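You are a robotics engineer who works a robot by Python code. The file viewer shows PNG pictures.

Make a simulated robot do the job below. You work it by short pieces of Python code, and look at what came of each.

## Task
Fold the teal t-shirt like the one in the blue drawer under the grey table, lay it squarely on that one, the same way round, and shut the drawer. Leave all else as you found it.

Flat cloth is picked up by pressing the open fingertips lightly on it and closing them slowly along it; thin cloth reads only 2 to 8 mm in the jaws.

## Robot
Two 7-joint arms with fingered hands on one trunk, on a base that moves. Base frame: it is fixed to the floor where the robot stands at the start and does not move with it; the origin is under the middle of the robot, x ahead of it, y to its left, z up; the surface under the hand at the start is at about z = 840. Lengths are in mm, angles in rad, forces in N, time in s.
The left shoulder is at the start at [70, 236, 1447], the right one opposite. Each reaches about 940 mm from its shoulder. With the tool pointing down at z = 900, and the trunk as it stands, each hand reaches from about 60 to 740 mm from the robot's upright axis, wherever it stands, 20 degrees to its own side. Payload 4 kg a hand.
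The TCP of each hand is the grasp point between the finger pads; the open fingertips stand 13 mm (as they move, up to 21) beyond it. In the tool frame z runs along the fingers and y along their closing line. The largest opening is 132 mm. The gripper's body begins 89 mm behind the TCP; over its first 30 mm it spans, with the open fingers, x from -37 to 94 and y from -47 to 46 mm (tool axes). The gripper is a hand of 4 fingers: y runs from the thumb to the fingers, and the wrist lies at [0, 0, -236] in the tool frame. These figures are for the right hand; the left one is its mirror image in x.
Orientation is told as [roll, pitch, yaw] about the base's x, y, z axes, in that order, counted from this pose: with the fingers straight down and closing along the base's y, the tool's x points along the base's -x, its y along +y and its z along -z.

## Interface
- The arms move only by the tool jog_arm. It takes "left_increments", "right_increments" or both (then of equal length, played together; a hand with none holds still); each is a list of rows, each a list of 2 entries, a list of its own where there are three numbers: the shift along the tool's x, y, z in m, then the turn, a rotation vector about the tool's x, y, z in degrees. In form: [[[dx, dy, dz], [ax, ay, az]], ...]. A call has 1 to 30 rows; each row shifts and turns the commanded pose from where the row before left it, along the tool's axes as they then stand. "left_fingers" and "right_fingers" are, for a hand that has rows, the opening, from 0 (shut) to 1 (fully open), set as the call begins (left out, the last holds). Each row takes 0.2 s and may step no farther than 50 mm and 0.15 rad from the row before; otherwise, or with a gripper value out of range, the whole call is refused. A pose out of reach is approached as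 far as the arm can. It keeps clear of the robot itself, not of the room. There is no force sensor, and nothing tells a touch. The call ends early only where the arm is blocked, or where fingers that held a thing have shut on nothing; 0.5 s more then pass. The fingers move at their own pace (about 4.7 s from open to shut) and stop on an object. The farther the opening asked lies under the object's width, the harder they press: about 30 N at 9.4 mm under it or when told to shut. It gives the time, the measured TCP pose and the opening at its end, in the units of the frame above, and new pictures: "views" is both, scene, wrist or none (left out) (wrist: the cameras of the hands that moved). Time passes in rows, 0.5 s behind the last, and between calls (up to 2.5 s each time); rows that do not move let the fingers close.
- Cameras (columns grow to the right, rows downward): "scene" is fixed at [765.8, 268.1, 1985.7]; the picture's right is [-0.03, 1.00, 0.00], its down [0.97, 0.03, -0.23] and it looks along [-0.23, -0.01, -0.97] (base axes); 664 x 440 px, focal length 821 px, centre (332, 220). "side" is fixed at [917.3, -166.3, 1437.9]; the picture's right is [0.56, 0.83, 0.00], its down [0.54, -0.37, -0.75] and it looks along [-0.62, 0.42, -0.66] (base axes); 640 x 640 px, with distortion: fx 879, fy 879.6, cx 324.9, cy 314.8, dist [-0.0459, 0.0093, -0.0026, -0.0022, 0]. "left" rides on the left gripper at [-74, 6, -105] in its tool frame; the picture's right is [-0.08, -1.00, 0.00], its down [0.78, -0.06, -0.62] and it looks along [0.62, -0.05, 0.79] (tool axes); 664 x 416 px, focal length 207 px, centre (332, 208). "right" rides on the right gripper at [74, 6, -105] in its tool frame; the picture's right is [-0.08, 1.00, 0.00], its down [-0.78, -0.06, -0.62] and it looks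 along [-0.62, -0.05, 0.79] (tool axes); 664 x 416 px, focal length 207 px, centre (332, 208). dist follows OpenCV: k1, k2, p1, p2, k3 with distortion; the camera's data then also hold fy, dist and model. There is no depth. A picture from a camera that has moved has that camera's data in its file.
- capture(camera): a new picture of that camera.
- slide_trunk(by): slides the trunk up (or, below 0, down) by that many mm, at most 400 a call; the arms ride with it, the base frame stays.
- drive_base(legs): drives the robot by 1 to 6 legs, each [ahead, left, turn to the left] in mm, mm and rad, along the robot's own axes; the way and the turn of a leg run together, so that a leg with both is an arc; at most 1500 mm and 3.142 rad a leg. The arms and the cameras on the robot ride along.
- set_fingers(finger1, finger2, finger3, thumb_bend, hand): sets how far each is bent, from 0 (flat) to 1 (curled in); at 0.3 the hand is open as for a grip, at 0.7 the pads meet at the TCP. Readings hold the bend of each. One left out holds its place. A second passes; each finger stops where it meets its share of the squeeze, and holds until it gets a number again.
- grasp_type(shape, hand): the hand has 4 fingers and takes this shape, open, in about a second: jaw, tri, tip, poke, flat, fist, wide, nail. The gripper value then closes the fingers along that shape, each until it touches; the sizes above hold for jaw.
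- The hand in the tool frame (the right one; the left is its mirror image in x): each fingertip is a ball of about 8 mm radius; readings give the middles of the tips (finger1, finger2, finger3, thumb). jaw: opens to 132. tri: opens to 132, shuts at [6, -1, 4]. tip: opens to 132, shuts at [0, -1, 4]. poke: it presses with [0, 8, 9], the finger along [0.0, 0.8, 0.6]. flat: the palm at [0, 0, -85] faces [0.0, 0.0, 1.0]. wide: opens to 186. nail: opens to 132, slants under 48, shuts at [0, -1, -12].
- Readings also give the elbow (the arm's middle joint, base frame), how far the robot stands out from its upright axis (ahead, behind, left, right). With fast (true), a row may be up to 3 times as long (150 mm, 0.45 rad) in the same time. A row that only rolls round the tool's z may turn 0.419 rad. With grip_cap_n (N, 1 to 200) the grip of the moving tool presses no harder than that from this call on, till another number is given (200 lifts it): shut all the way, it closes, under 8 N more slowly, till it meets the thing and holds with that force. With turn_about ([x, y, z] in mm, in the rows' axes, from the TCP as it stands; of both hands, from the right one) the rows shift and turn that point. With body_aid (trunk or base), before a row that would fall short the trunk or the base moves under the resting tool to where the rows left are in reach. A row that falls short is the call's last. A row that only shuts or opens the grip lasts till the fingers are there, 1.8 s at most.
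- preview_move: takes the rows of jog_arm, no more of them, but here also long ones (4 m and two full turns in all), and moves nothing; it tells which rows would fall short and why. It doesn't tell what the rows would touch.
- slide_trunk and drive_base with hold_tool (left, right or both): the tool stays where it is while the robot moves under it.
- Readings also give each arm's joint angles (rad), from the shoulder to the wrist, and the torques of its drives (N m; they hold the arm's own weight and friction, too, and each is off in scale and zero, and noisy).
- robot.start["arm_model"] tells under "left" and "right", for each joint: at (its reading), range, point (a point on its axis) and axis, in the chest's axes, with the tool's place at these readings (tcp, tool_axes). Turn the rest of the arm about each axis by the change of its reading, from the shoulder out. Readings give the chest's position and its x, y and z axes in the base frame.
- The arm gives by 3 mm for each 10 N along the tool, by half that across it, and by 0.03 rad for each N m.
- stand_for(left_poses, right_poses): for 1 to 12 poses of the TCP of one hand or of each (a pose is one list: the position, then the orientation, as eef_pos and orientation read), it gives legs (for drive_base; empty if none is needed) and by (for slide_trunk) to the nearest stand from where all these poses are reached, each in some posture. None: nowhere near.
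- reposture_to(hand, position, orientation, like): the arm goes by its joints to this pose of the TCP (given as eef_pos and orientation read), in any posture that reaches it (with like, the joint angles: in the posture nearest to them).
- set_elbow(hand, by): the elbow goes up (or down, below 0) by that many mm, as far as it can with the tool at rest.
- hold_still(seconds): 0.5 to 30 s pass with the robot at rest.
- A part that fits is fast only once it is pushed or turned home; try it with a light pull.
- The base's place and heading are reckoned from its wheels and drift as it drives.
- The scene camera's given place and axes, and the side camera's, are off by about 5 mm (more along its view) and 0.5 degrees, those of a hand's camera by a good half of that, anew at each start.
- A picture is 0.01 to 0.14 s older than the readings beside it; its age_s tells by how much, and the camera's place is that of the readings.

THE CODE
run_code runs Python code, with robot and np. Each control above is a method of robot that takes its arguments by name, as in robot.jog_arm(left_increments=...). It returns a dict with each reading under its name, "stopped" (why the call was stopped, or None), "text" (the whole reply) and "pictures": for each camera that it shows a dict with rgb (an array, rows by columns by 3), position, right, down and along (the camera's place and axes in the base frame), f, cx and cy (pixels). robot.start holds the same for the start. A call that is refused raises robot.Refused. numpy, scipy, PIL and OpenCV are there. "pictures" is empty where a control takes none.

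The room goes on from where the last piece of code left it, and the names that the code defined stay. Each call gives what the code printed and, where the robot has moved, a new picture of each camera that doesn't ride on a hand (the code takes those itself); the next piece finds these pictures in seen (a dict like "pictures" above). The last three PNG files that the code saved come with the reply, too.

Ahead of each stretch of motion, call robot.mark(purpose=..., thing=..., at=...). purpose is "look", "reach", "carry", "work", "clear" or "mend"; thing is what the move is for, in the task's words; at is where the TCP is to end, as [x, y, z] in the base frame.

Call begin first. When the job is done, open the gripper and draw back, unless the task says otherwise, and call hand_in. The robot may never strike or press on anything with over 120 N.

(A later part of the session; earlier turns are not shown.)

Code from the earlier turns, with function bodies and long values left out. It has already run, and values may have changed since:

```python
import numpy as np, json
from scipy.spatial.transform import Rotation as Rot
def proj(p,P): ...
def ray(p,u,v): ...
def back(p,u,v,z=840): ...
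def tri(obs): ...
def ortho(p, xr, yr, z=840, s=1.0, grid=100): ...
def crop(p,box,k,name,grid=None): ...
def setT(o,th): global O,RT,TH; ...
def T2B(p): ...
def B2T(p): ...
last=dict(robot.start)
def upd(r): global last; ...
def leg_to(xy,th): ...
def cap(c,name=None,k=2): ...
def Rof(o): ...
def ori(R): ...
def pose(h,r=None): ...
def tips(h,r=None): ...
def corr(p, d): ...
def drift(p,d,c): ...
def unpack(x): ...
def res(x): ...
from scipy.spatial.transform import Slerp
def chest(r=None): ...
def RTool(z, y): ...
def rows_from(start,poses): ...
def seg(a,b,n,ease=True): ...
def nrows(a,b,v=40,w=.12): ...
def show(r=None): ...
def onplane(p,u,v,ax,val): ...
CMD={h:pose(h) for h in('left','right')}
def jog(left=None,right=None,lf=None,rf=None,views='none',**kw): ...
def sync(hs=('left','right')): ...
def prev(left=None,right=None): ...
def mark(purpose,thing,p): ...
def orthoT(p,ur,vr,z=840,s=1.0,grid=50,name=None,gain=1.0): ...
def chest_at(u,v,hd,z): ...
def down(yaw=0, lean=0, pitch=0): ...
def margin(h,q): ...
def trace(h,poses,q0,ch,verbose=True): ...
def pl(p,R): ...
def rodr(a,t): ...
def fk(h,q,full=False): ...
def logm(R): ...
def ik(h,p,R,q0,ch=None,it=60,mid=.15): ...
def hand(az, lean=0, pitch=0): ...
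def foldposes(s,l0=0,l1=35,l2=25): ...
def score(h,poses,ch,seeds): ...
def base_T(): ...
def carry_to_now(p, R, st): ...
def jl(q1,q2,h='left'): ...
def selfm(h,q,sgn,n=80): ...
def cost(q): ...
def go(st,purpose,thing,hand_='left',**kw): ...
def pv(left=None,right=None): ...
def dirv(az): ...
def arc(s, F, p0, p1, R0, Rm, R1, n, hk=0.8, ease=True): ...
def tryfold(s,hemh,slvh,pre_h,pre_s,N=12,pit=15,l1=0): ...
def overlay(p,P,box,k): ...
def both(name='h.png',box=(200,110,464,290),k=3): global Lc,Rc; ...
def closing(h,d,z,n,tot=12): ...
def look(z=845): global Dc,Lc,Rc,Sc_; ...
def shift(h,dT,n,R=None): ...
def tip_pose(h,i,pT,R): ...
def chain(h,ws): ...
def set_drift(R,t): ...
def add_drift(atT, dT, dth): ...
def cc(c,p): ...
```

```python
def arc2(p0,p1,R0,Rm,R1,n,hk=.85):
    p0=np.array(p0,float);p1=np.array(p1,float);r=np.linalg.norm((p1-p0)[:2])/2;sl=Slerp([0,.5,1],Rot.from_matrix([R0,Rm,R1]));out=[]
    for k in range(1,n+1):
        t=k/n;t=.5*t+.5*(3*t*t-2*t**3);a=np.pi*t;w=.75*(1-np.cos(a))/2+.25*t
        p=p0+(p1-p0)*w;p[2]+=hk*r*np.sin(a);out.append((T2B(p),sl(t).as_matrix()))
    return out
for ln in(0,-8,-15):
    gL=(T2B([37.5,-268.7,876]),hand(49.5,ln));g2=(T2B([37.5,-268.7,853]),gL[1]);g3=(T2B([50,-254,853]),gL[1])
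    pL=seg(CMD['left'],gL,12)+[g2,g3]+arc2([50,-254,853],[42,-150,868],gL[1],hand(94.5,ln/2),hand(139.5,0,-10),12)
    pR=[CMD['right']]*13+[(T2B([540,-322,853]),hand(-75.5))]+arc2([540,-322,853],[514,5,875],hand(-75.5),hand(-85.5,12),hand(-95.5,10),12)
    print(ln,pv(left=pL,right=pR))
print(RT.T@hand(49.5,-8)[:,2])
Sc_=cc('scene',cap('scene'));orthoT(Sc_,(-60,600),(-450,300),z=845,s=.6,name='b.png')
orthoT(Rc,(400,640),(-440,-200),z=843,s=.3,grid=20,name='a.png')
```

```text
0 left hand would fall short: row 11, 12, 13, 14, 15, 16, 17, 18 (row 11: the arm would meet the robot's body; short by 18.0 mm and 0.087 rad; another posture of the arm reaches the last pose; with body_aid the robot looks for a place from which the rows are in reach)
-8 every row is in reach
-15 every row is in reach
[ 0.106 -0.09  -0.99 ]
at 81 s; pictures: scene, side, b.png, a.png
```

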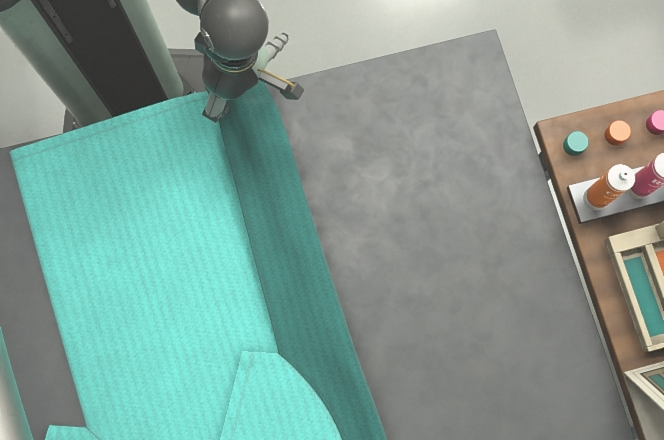

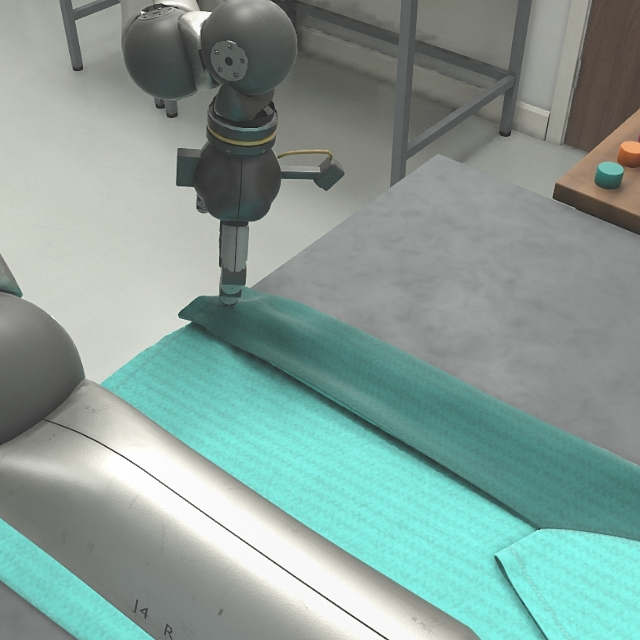

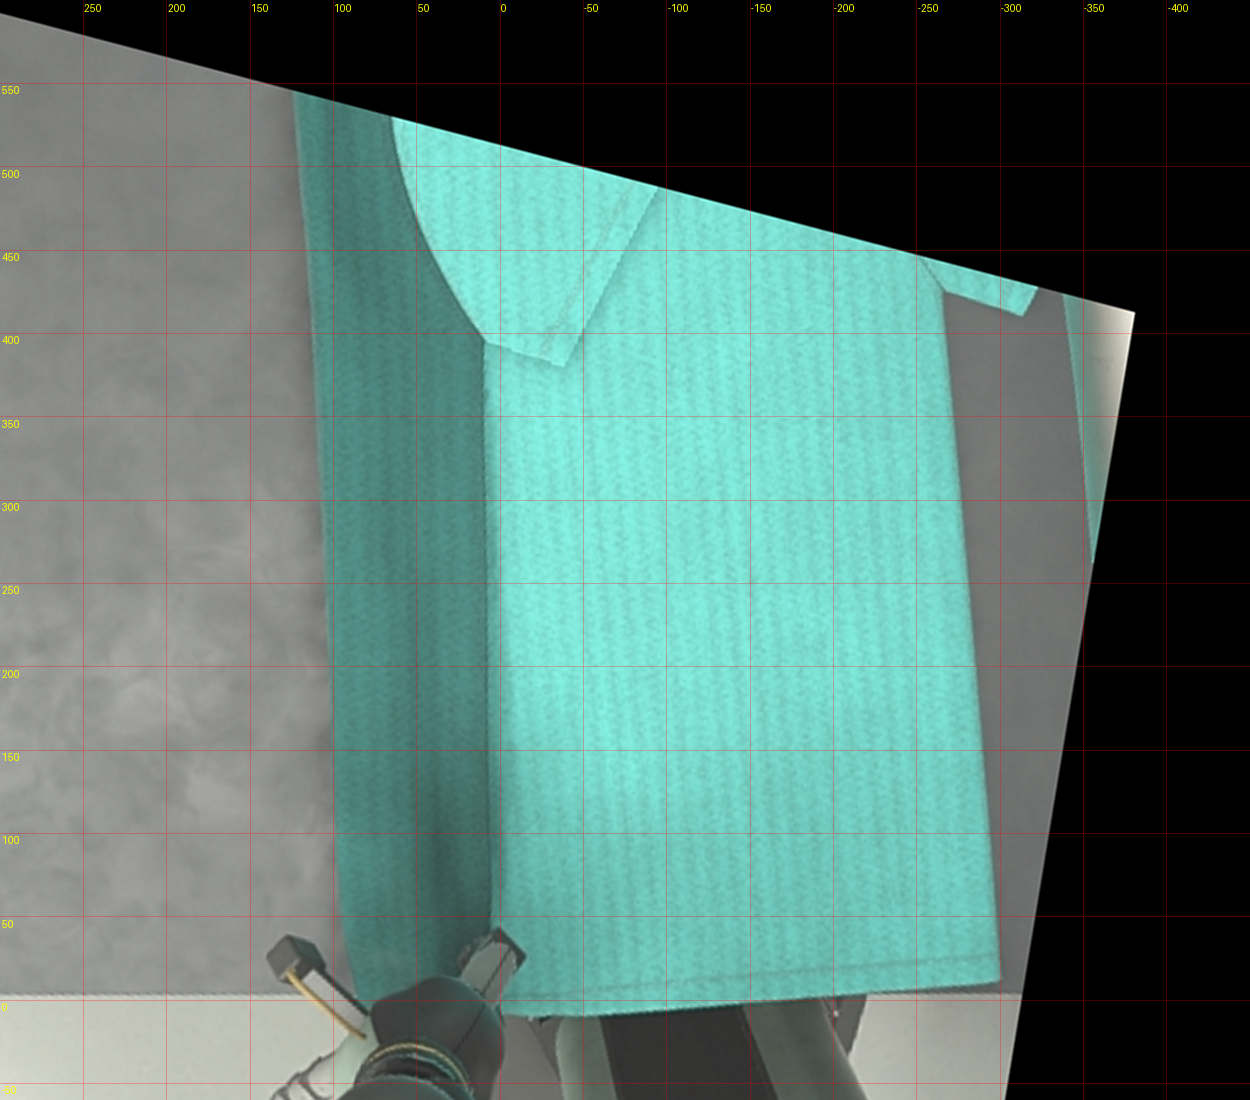

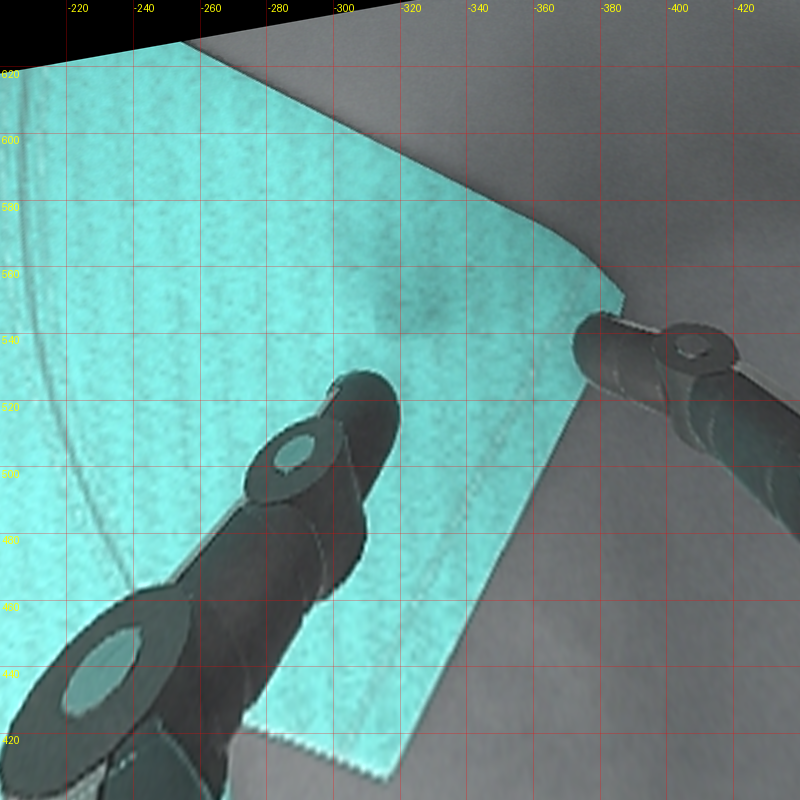

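```python
gL=(T2B([37.5,-266,876]),hand(49.5,-10));mark('reach','teal t-shirt',gL[0])
pL=seg(CMD['left'],gL,nrows(CMD['left'],gL,40,.125));print(pv(left=pL))
jog(left=pL,lf=.32);show();both('b.png');print(B2T(tips('left')),B2T(tips('right')))
orthoT(Lc,(-40,170),(-360,-150),z=843,s=.3,grid=20,name='a.png')
```

```text
every row is in reach
left err(T) [ 0.9 -0.8 -2.6] rot [0.006 0.002 0.   ]
t 83.7 stopped None base [192.7, -87.0, 0.784] chest [197.4, -90.0, 1421.6]
left T [  38.4 -266.8  873.4] z [ 0.13  -0.107 -0.986] y [0.649 0.761 0.003] w 42.0 q [0.079, -0.068, -1.648, 1.674, 0.384, -1.583, 1.63] elb [-166.   70. 1078.]
right T [ 543.9 -344.1  874.4] z [-0.001  0.002 -1.   ] y [ 0.255 -0.967 -0.002] w 43.2 q [0.445, 0.232, 0.375, 1.107, 0.874, -1.616, 0.504] elb [ 206. -305. 1132.]
[[ 119.168 -203.401  889.131]
 [  58.005 -245.382  868.081]
 [  84.773 -174.54   880.556]
 [  18.112 -290.619  870.069]] [[ 592.26  -436.634  885.596]
 [ 551.623 -373.056  869.54 ]
 [ 548.155 -449.392  886.294]
 [ 535.864 -314.024  869.862]]
at 84 s; pictures: scene, side, b.png, a.png
```

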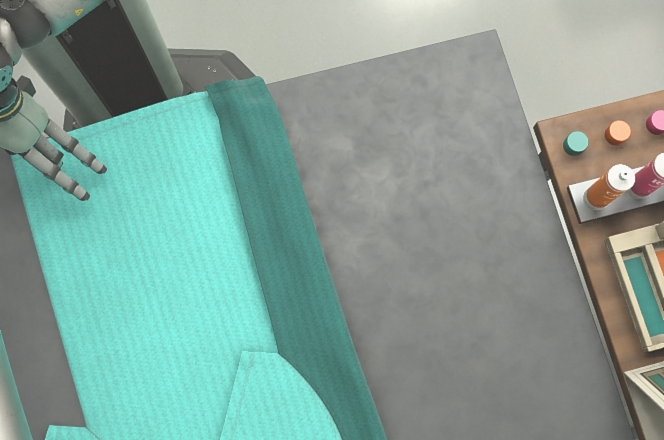

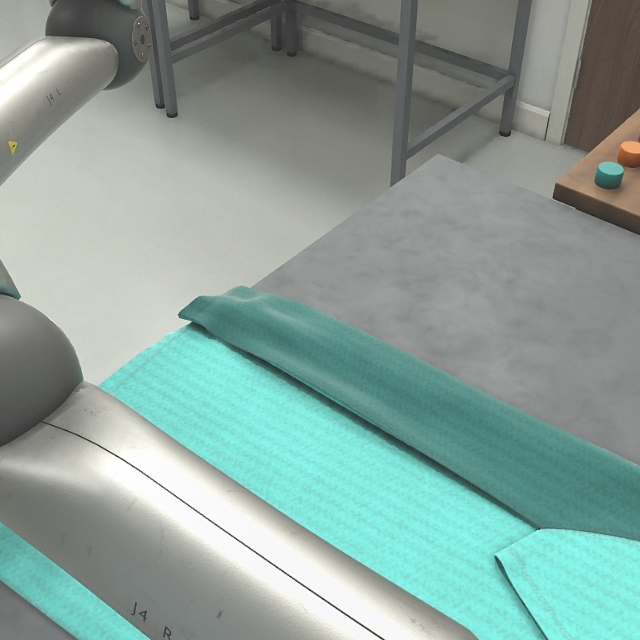

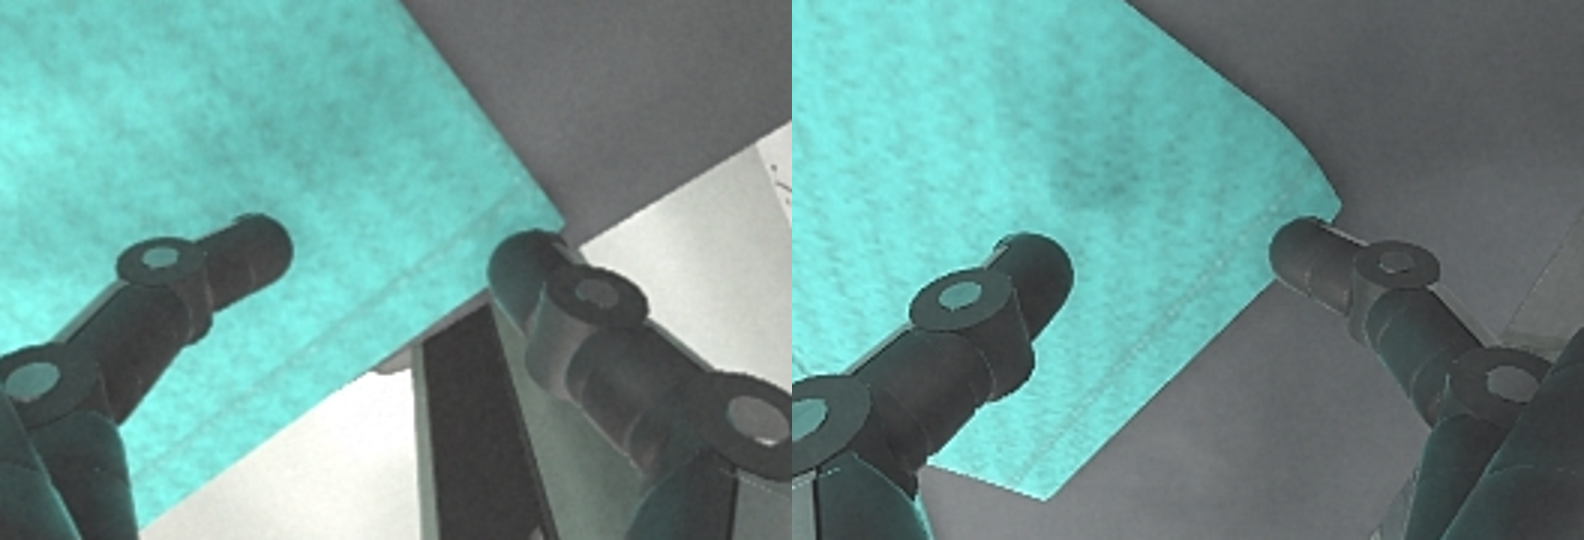

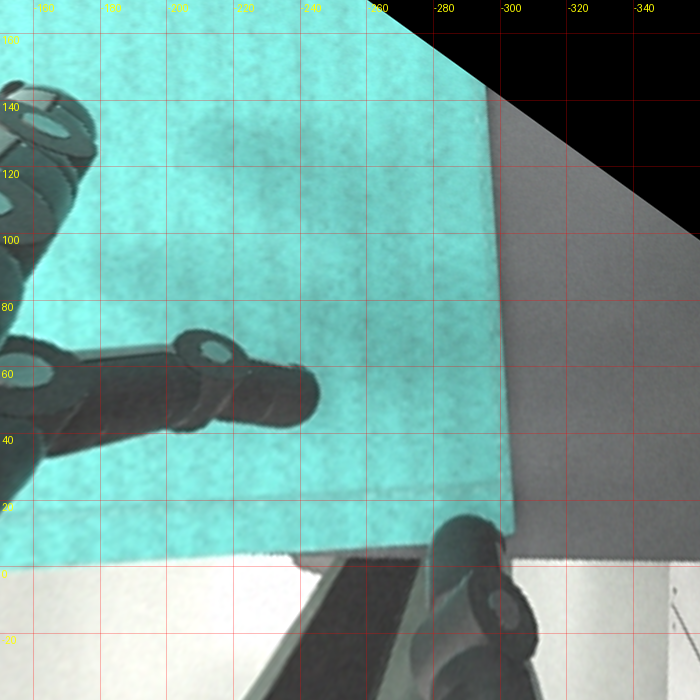

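```python
gL=(T2B([36.5,-269.5,854]),hand(49.5,-10));gR=(T2B([544,-345,853]),hand(-75.5))
pL=seg(CMD['left'],gL,4);print(pv(left=pL))
mark('reach','teal t-shirt',gR[0])
jog(left=pL,right=seg(CMD['right'],gR,4));show();both('b.png');print(B2T(tips('left')),B2T(tips('right')))
```

```text
every row is in reach
left err(T) [ 0.9 -0.7  2.6] rot [ 0.003 -0.004  0.003]
right err(T) [-0.2  0.4  2.5] rot [ 0.001 -0.003  0.005]
t 84.7 stopped None base [192.7, -87.0, 0.784] chest [196.0, -89.2, 1422.0]
left T [  37.4 -270.2  856.6] z [ 0.136 -0.109 -0.985] y [0.647 0.762 0.005] w 43.6 q [0.058, -0.073, -1.641, 1.618, 0.382, -1.525, 1.625] elb [-171.   65. 1079.]
right T [ 543.8 -344.6  855.5] z [ 0.003  0.001 -1.   ] y [ 0.255 -0.967  0.   ] w 43.6 q [0.468, 0.202, 0.443, 1.044, 0.833, -1.531, 0.499] elb [ 208. -294. 1134.]
[[ 117.965 -206.539  872.65 ]
 [  57.574 -247.738  851.413]
 [  83.555 -177.78   863.805]
 [  17.227 -294.04   853.208]] [[ 592.18  -437.129  866.97 ]
 [ 551.396 -372.796  850.3  ]
 [ 548.073 -449.886  867.532]
 [ 536.119 -314.05   852.701]]
at 85 s; pictures: scene, side, b.png
```

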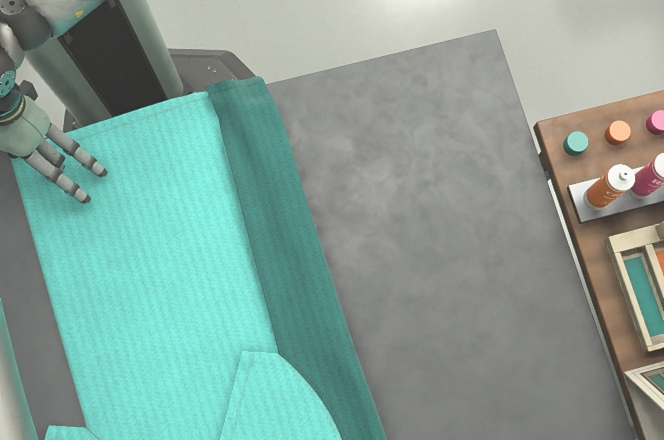

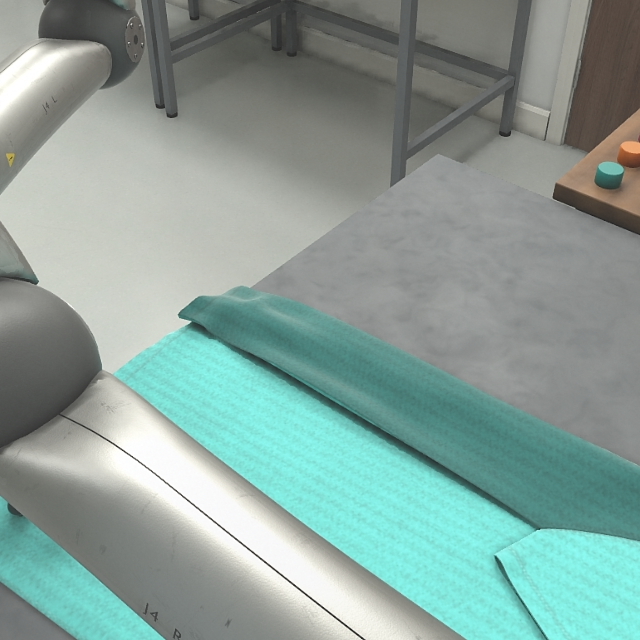

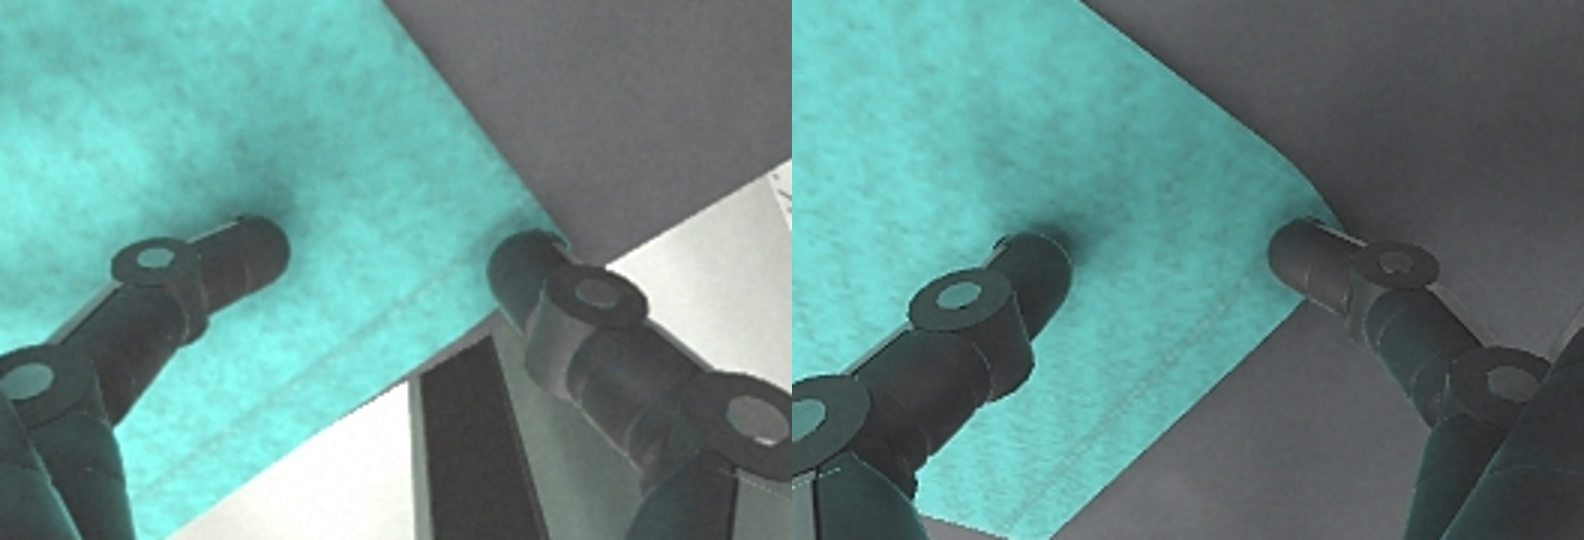

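```python
mark('work','teal t-shirt',closing('right',-21,853,8)[-1][0])
jog(left=closing('left',20,854,8,10),right=closing('right',-21,853,8,10),lf=0,rf=0);show();print(last['left_fingertips'],last['right_fingertips'])
both()
```

```text
left err(T) [ 0.2 -2.   4.1] rot [-0.006 -0.004  0.001]
right err(T) [0.5 0.2 4. ] rot [ 0.001 -0.005  0.005]
t 87.2 stopped None base [192.7, -87.0, 0.784] chest [195.1, -89.5, 1421.9]
left T [  49.7 -256.3  858.1] z [ 0.136 -0.119 -0.983] y [ 0.649  0.761 -0.002] w 0.0 q [0.047, -0.051, -1.578, 1.644, 0.361, -1.522, 1.583] elb [-177.   71. 1077.]
right T [ 539.2 -324.4  857. ] z [ 0.005  0.001 -1.   ] y [ 0.255 -0.967 -0.   ] w 0.0 q [0.457, 0.183, 0.398, 1.072, 0.864, -1.546, 0.515] elb [ 204. -288. 1130.]
[[-23.4, 99.9, -9.4], [-0.1, 6.9, 6.1], [23.3, 100.1, -9.6], [-0.1, -11.3, 5.3]] [[23.2, 101.8, -11.4], [-0.1, 9.3, 7.0], [-22.7, 102.9, -12.1], [0.1, -9.9, 5.0]]
at 88 s; pictures: scene, side, h.png
```

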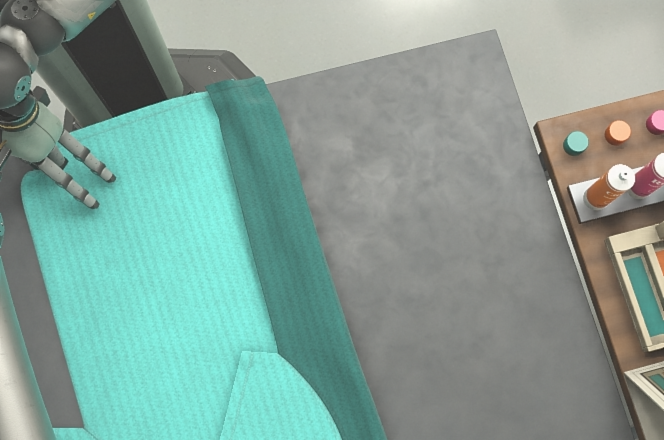

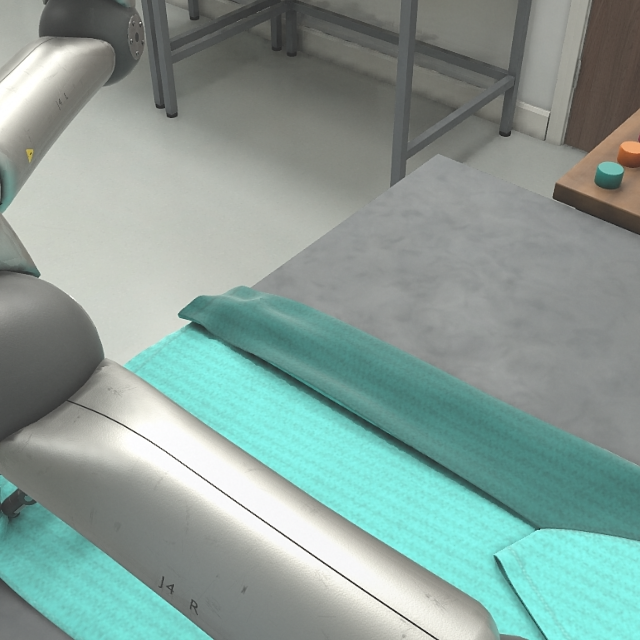

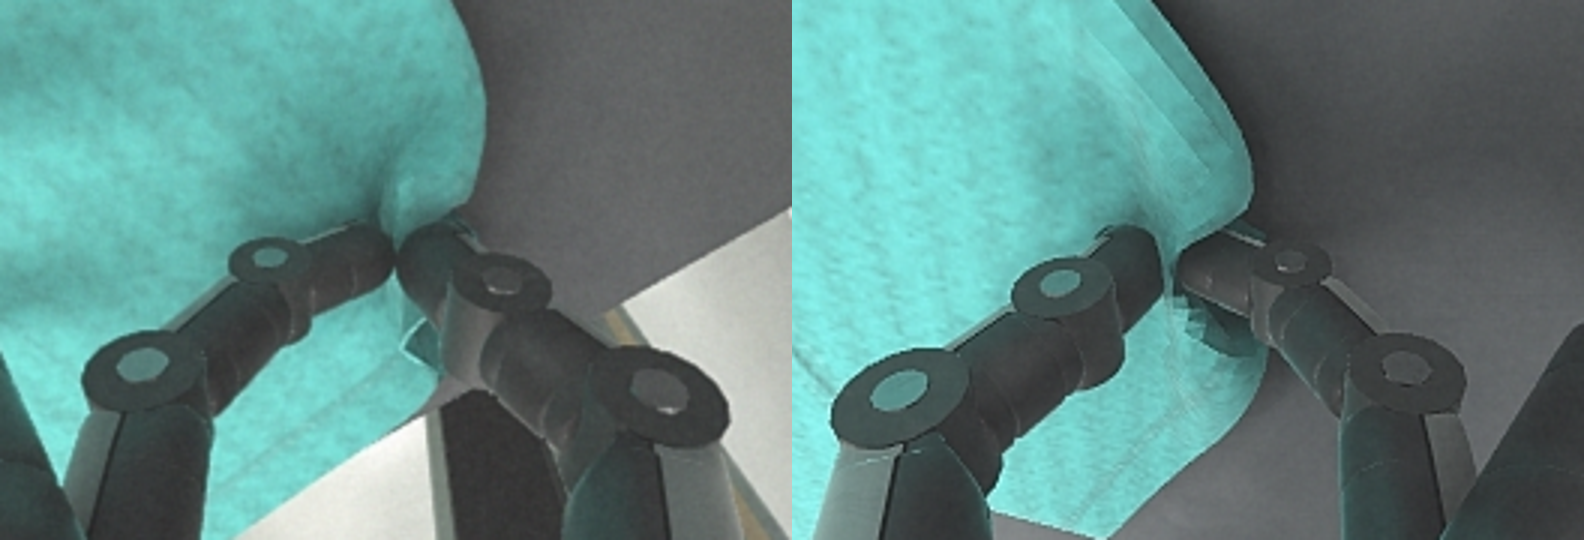

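```python
hp=B2T(CMD['left'][0]);sp=B2T(CMD['right'][0]);print(hp,sp)
aL=arc2(hp,[42,-157,870],CMD['left'][1],hand(94.5,-5),hand(139.5,0,-10),18,hk=.95)
aR=arc2(sp,[516,-30,876],CMD['right'][1],hand(-85.5,12),hand(-95.5,10),18,hk=.85)
print(pv(left=aL,right=aR))
mark('work','teal t-shirt',aR[-1][0])
jog(left=aL[:6],right=aR[:6]);show();both(box=(132,40,532,340),k=2)
```

```text
[  49.489 -254.292  854.   ] [ 538.742 -324.669  853.   ]
every row is in reach
left err(T) [-0.1 -0.3 -1.4] rot [ 0.004  0.002 -0.   ]
right err(T) [-0.4 -0.  -0.1] rot [0.003 0.003 0.004]
t 89.2 stopped None base [192.7, -87.0, 0.784] chest [197.2, -89.5, 1421.4]
left T [  47.7 -232.6  893.4] z [ 0.115 -0.033 -0.993] y [ 0.239  0.971 -0.005] w 0.0 q [0.182, -0.07, -1.716, 1.73, 0.614, -1.728, 1.948] elb [-137.   85. 1082.]
right T [ 533.2 -258.4  958.8] z [ 0.12   0.018 -0.993] y [ 0.153 -0.988  0.001] w 0.0 q [0.356, 0.321, 0.0, 1.464, 1.093, -1.873, 0.766] elb [ 193. -333. 1124.]
at 90 s; pictures: scene, side, h.png
```

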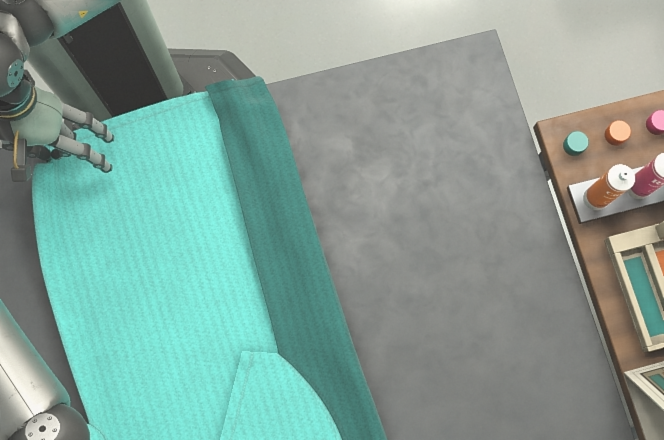

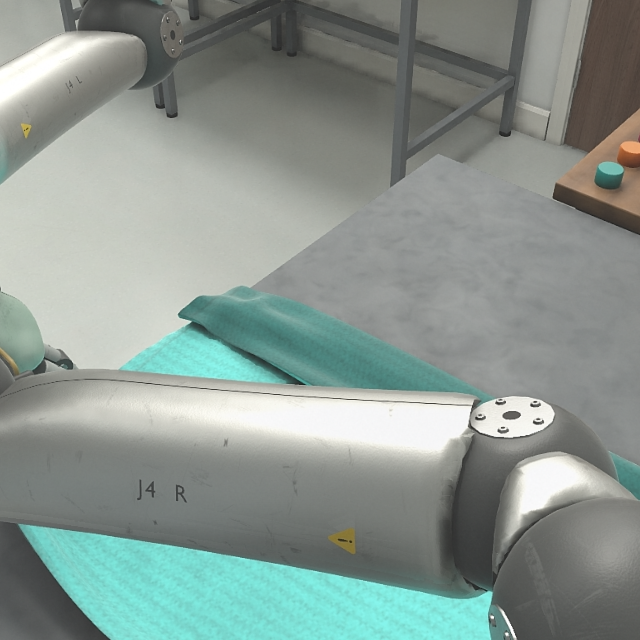

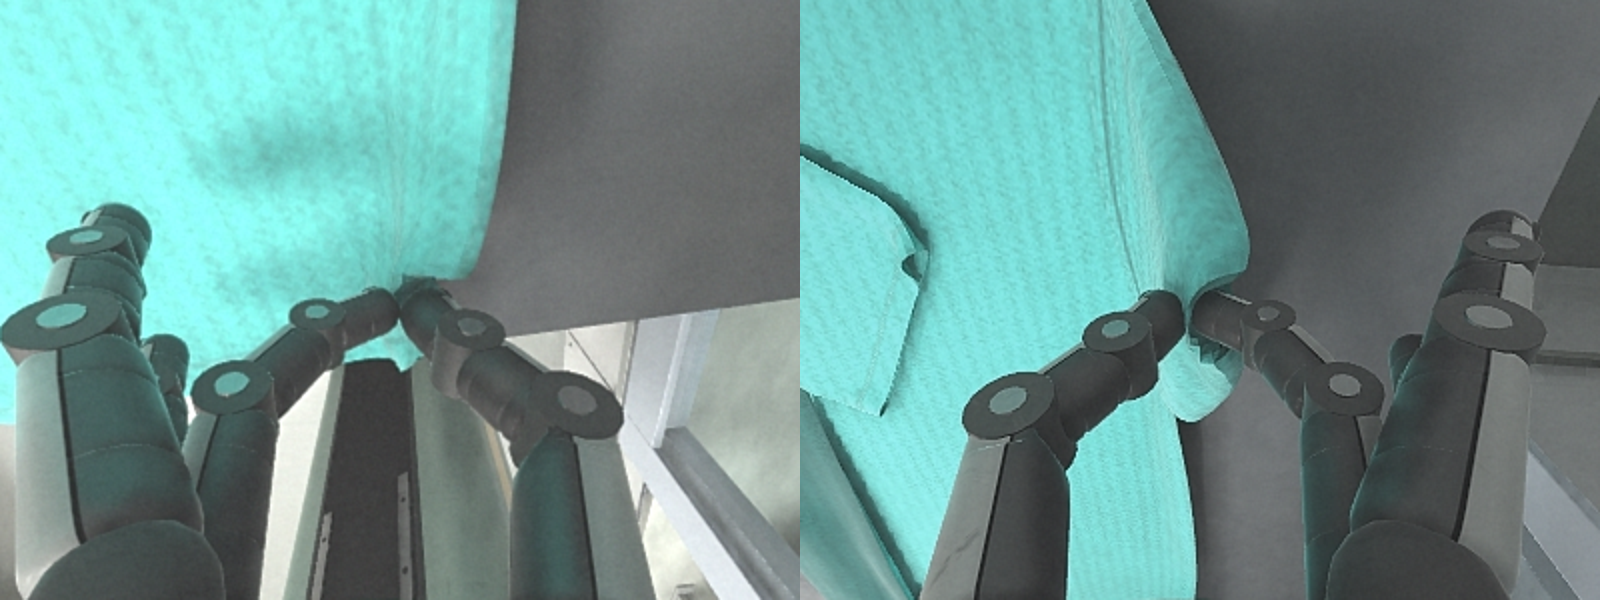

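```python
jog(left=aL[6:],right=aR[6:]);show();look();crop(Sc_,(40,60,300,320),4,'b.png')
```

```text
left err(T) [ 0.8 -0.5 -1.3] rot [ 0.005 -0.002 -0.004]
right err(T) [-1.2  0.3 -0.3] rot [0.003 0.003 0.   ]
t 95.3 stopped None base [192.7, -87.0, 0.784] chest [196.2, -88.1, 1421.5]
left T [  42.8 -157.5  868.7] z [ 0.134 -0.109 -0.985] y [-0.746  0.643 -0.172] w 0.0 q [0.099, 0.11, -1.63, 1.85, 1.054, -1.588, 2.513] elb [-188.  128. 1075.]
right T [514.8 -29.7 875.7] z [ 0.17  -0.013 -0.985] y [-0.096 -0.995 -0.003] w 0.0 q [0.555, -0.133, -0.056, 1.012, 0.976, -1.337, 1.306] elb [ 172. -165. 1146.]
at 96 s; pictures: scene, side, h.png, o.png, b.png
```

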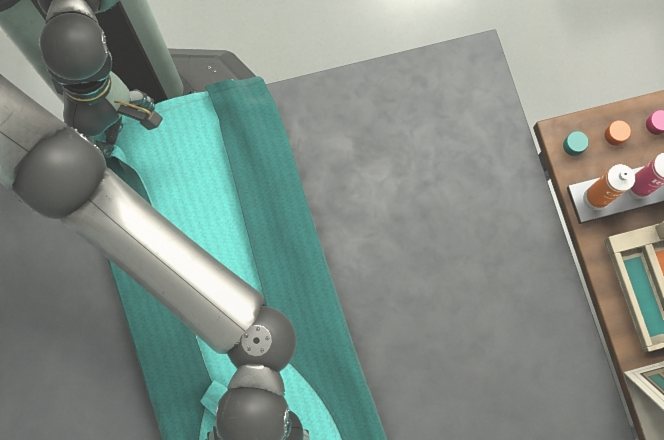

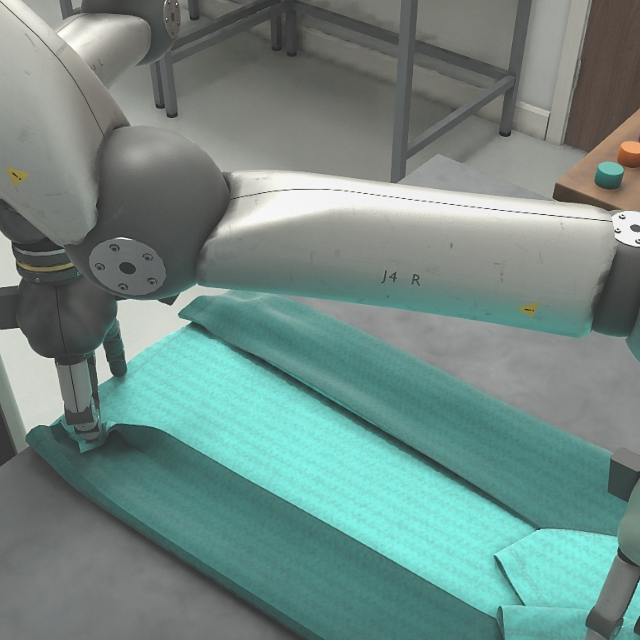

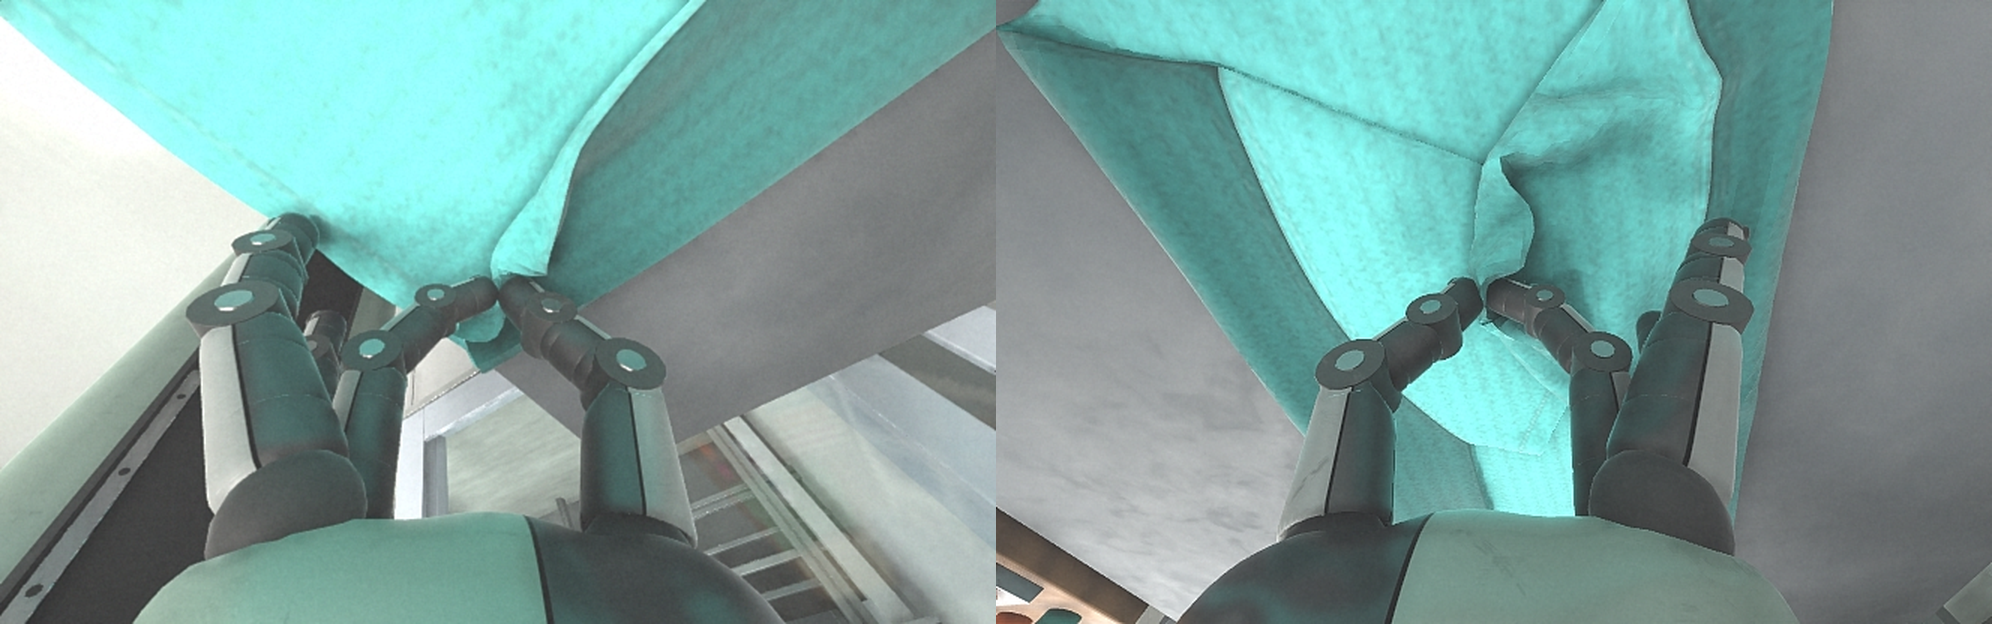

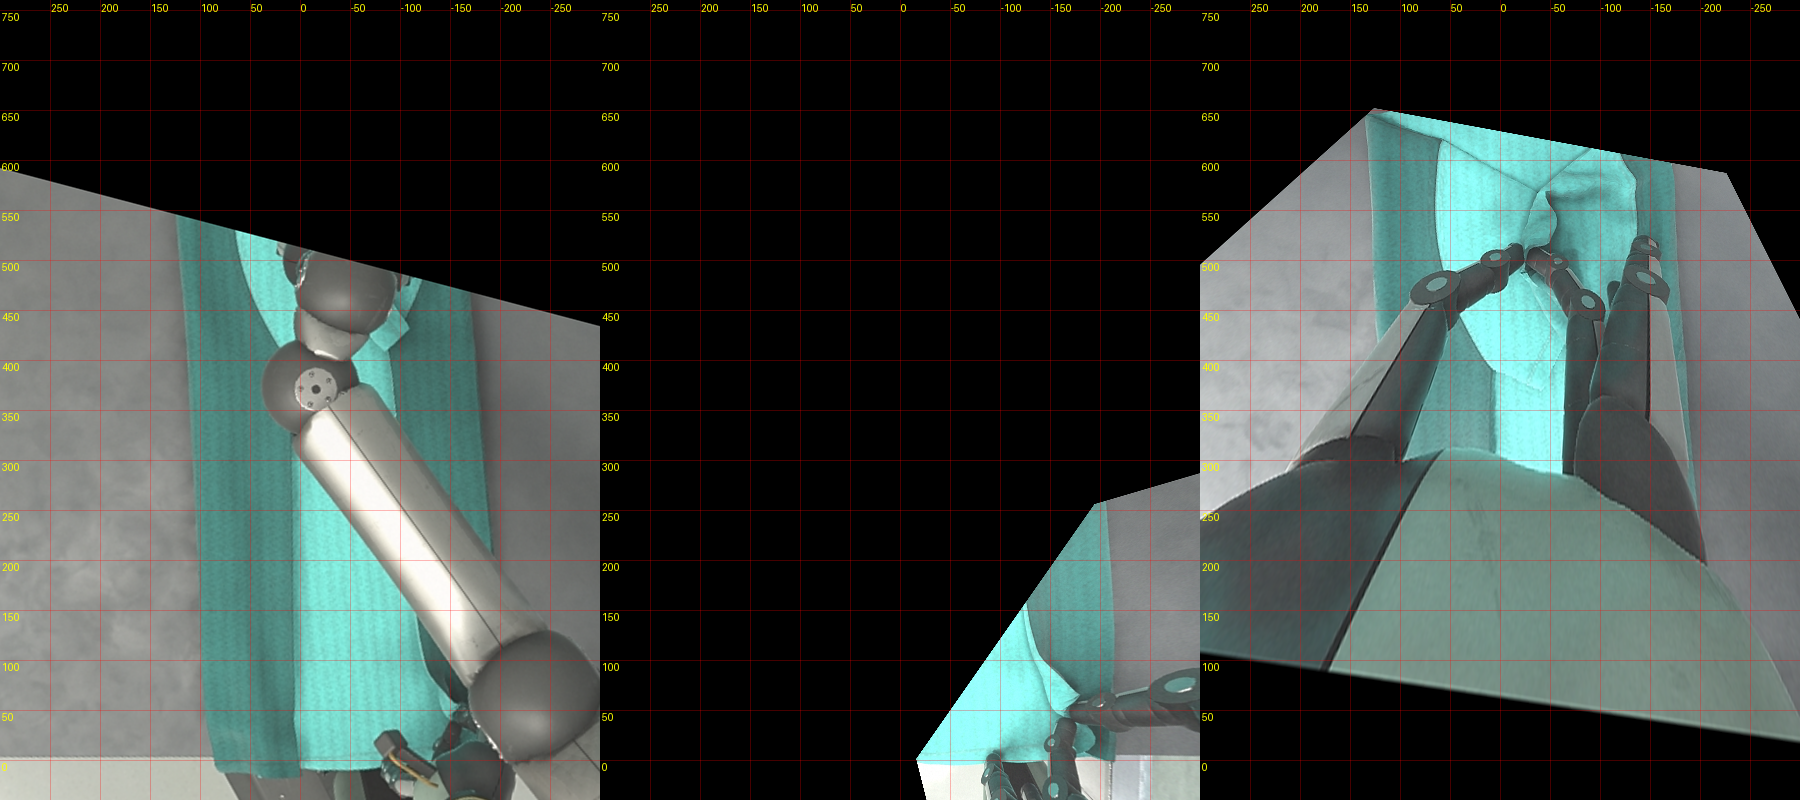

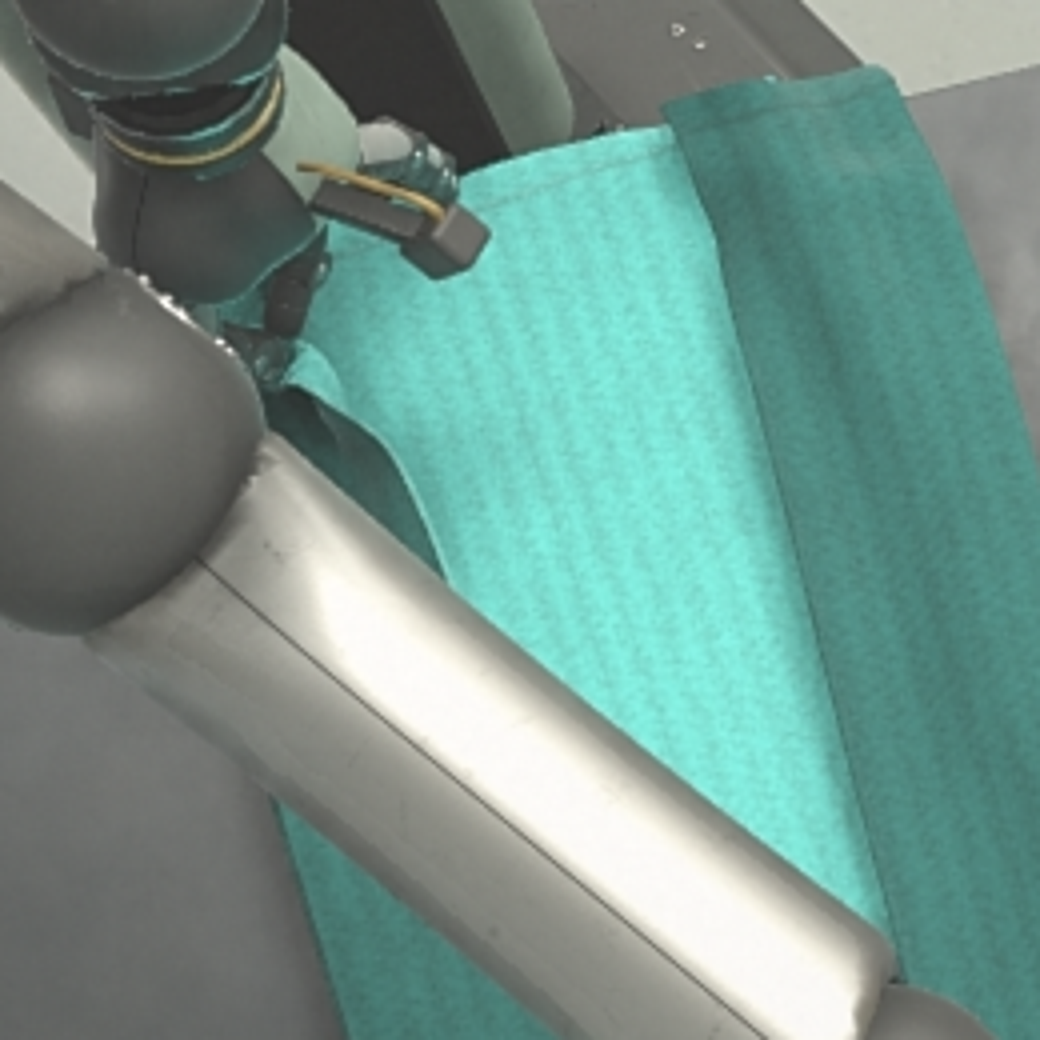

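```python
mark('work','teal t-shirt',CMD['right'][0]+RT@[-10,70,0])
jog(left=shift('left',[-3,13,2],2,hand(139.5,0,-3)))
d=dirv(128);e=dirv(95)
pL=shift('left',24*d+[0,0,3],7);pR=shift('right',24*e+[0,0,-2],7)
pL+=seg(pL[-1],(pL[-1][0]+RT@(30*d+[0,0,2]),pL[-1][1]),4,False);pR+=seg(pR[-1],(pR[-1][0]+RT@(40*dirv(105)+[0,0,0]),pR[-1][1]),4,False)
print(pv(left=pL,right=pR))
jog(left=pL,right=pR,lf=.3,rf=.3);show();look();crop(Dc,(0,300,300,600),4,'b.png')
```

```text
left err(T) [ 0.5 -0.8 -1.3] rot [ 0.004  0.001 -0.002]
every row is in reach
left err(T) [ 0.4 -0.3 -1.5] rot [ 0.002  0.003 -0.002]
right err(T) [-0.8  1.1  0.3] rot [ 0.002  0.001 -0.   ]
t 100.3 stopped None base [192.7, -87.0, 0.784] chest [195.7, -86.7, 1421.5]
left T [   6.2 -101.7  875.5] z [ 0.037 -0.032 -0.999] y [-0.758  0.65  -0.049] w 40.4 q [0.255, 0.225, -1.761, 1.977, 1.086, -1.773, 2.623] elb [-165.  187. 1086.]
right T [502.8  33.6 874.3] z [ 0.172 -0.015 -0.985] y [-0.096 -0.995 -0.002] w 40.8 q [0.646, -0.227, -0.058, 0.84, 0.946, -1.244, 1.408] elb [ 175. -127. 1170.]
at 100 s; pictures: scene, side, h.png, o.png, b.png
```

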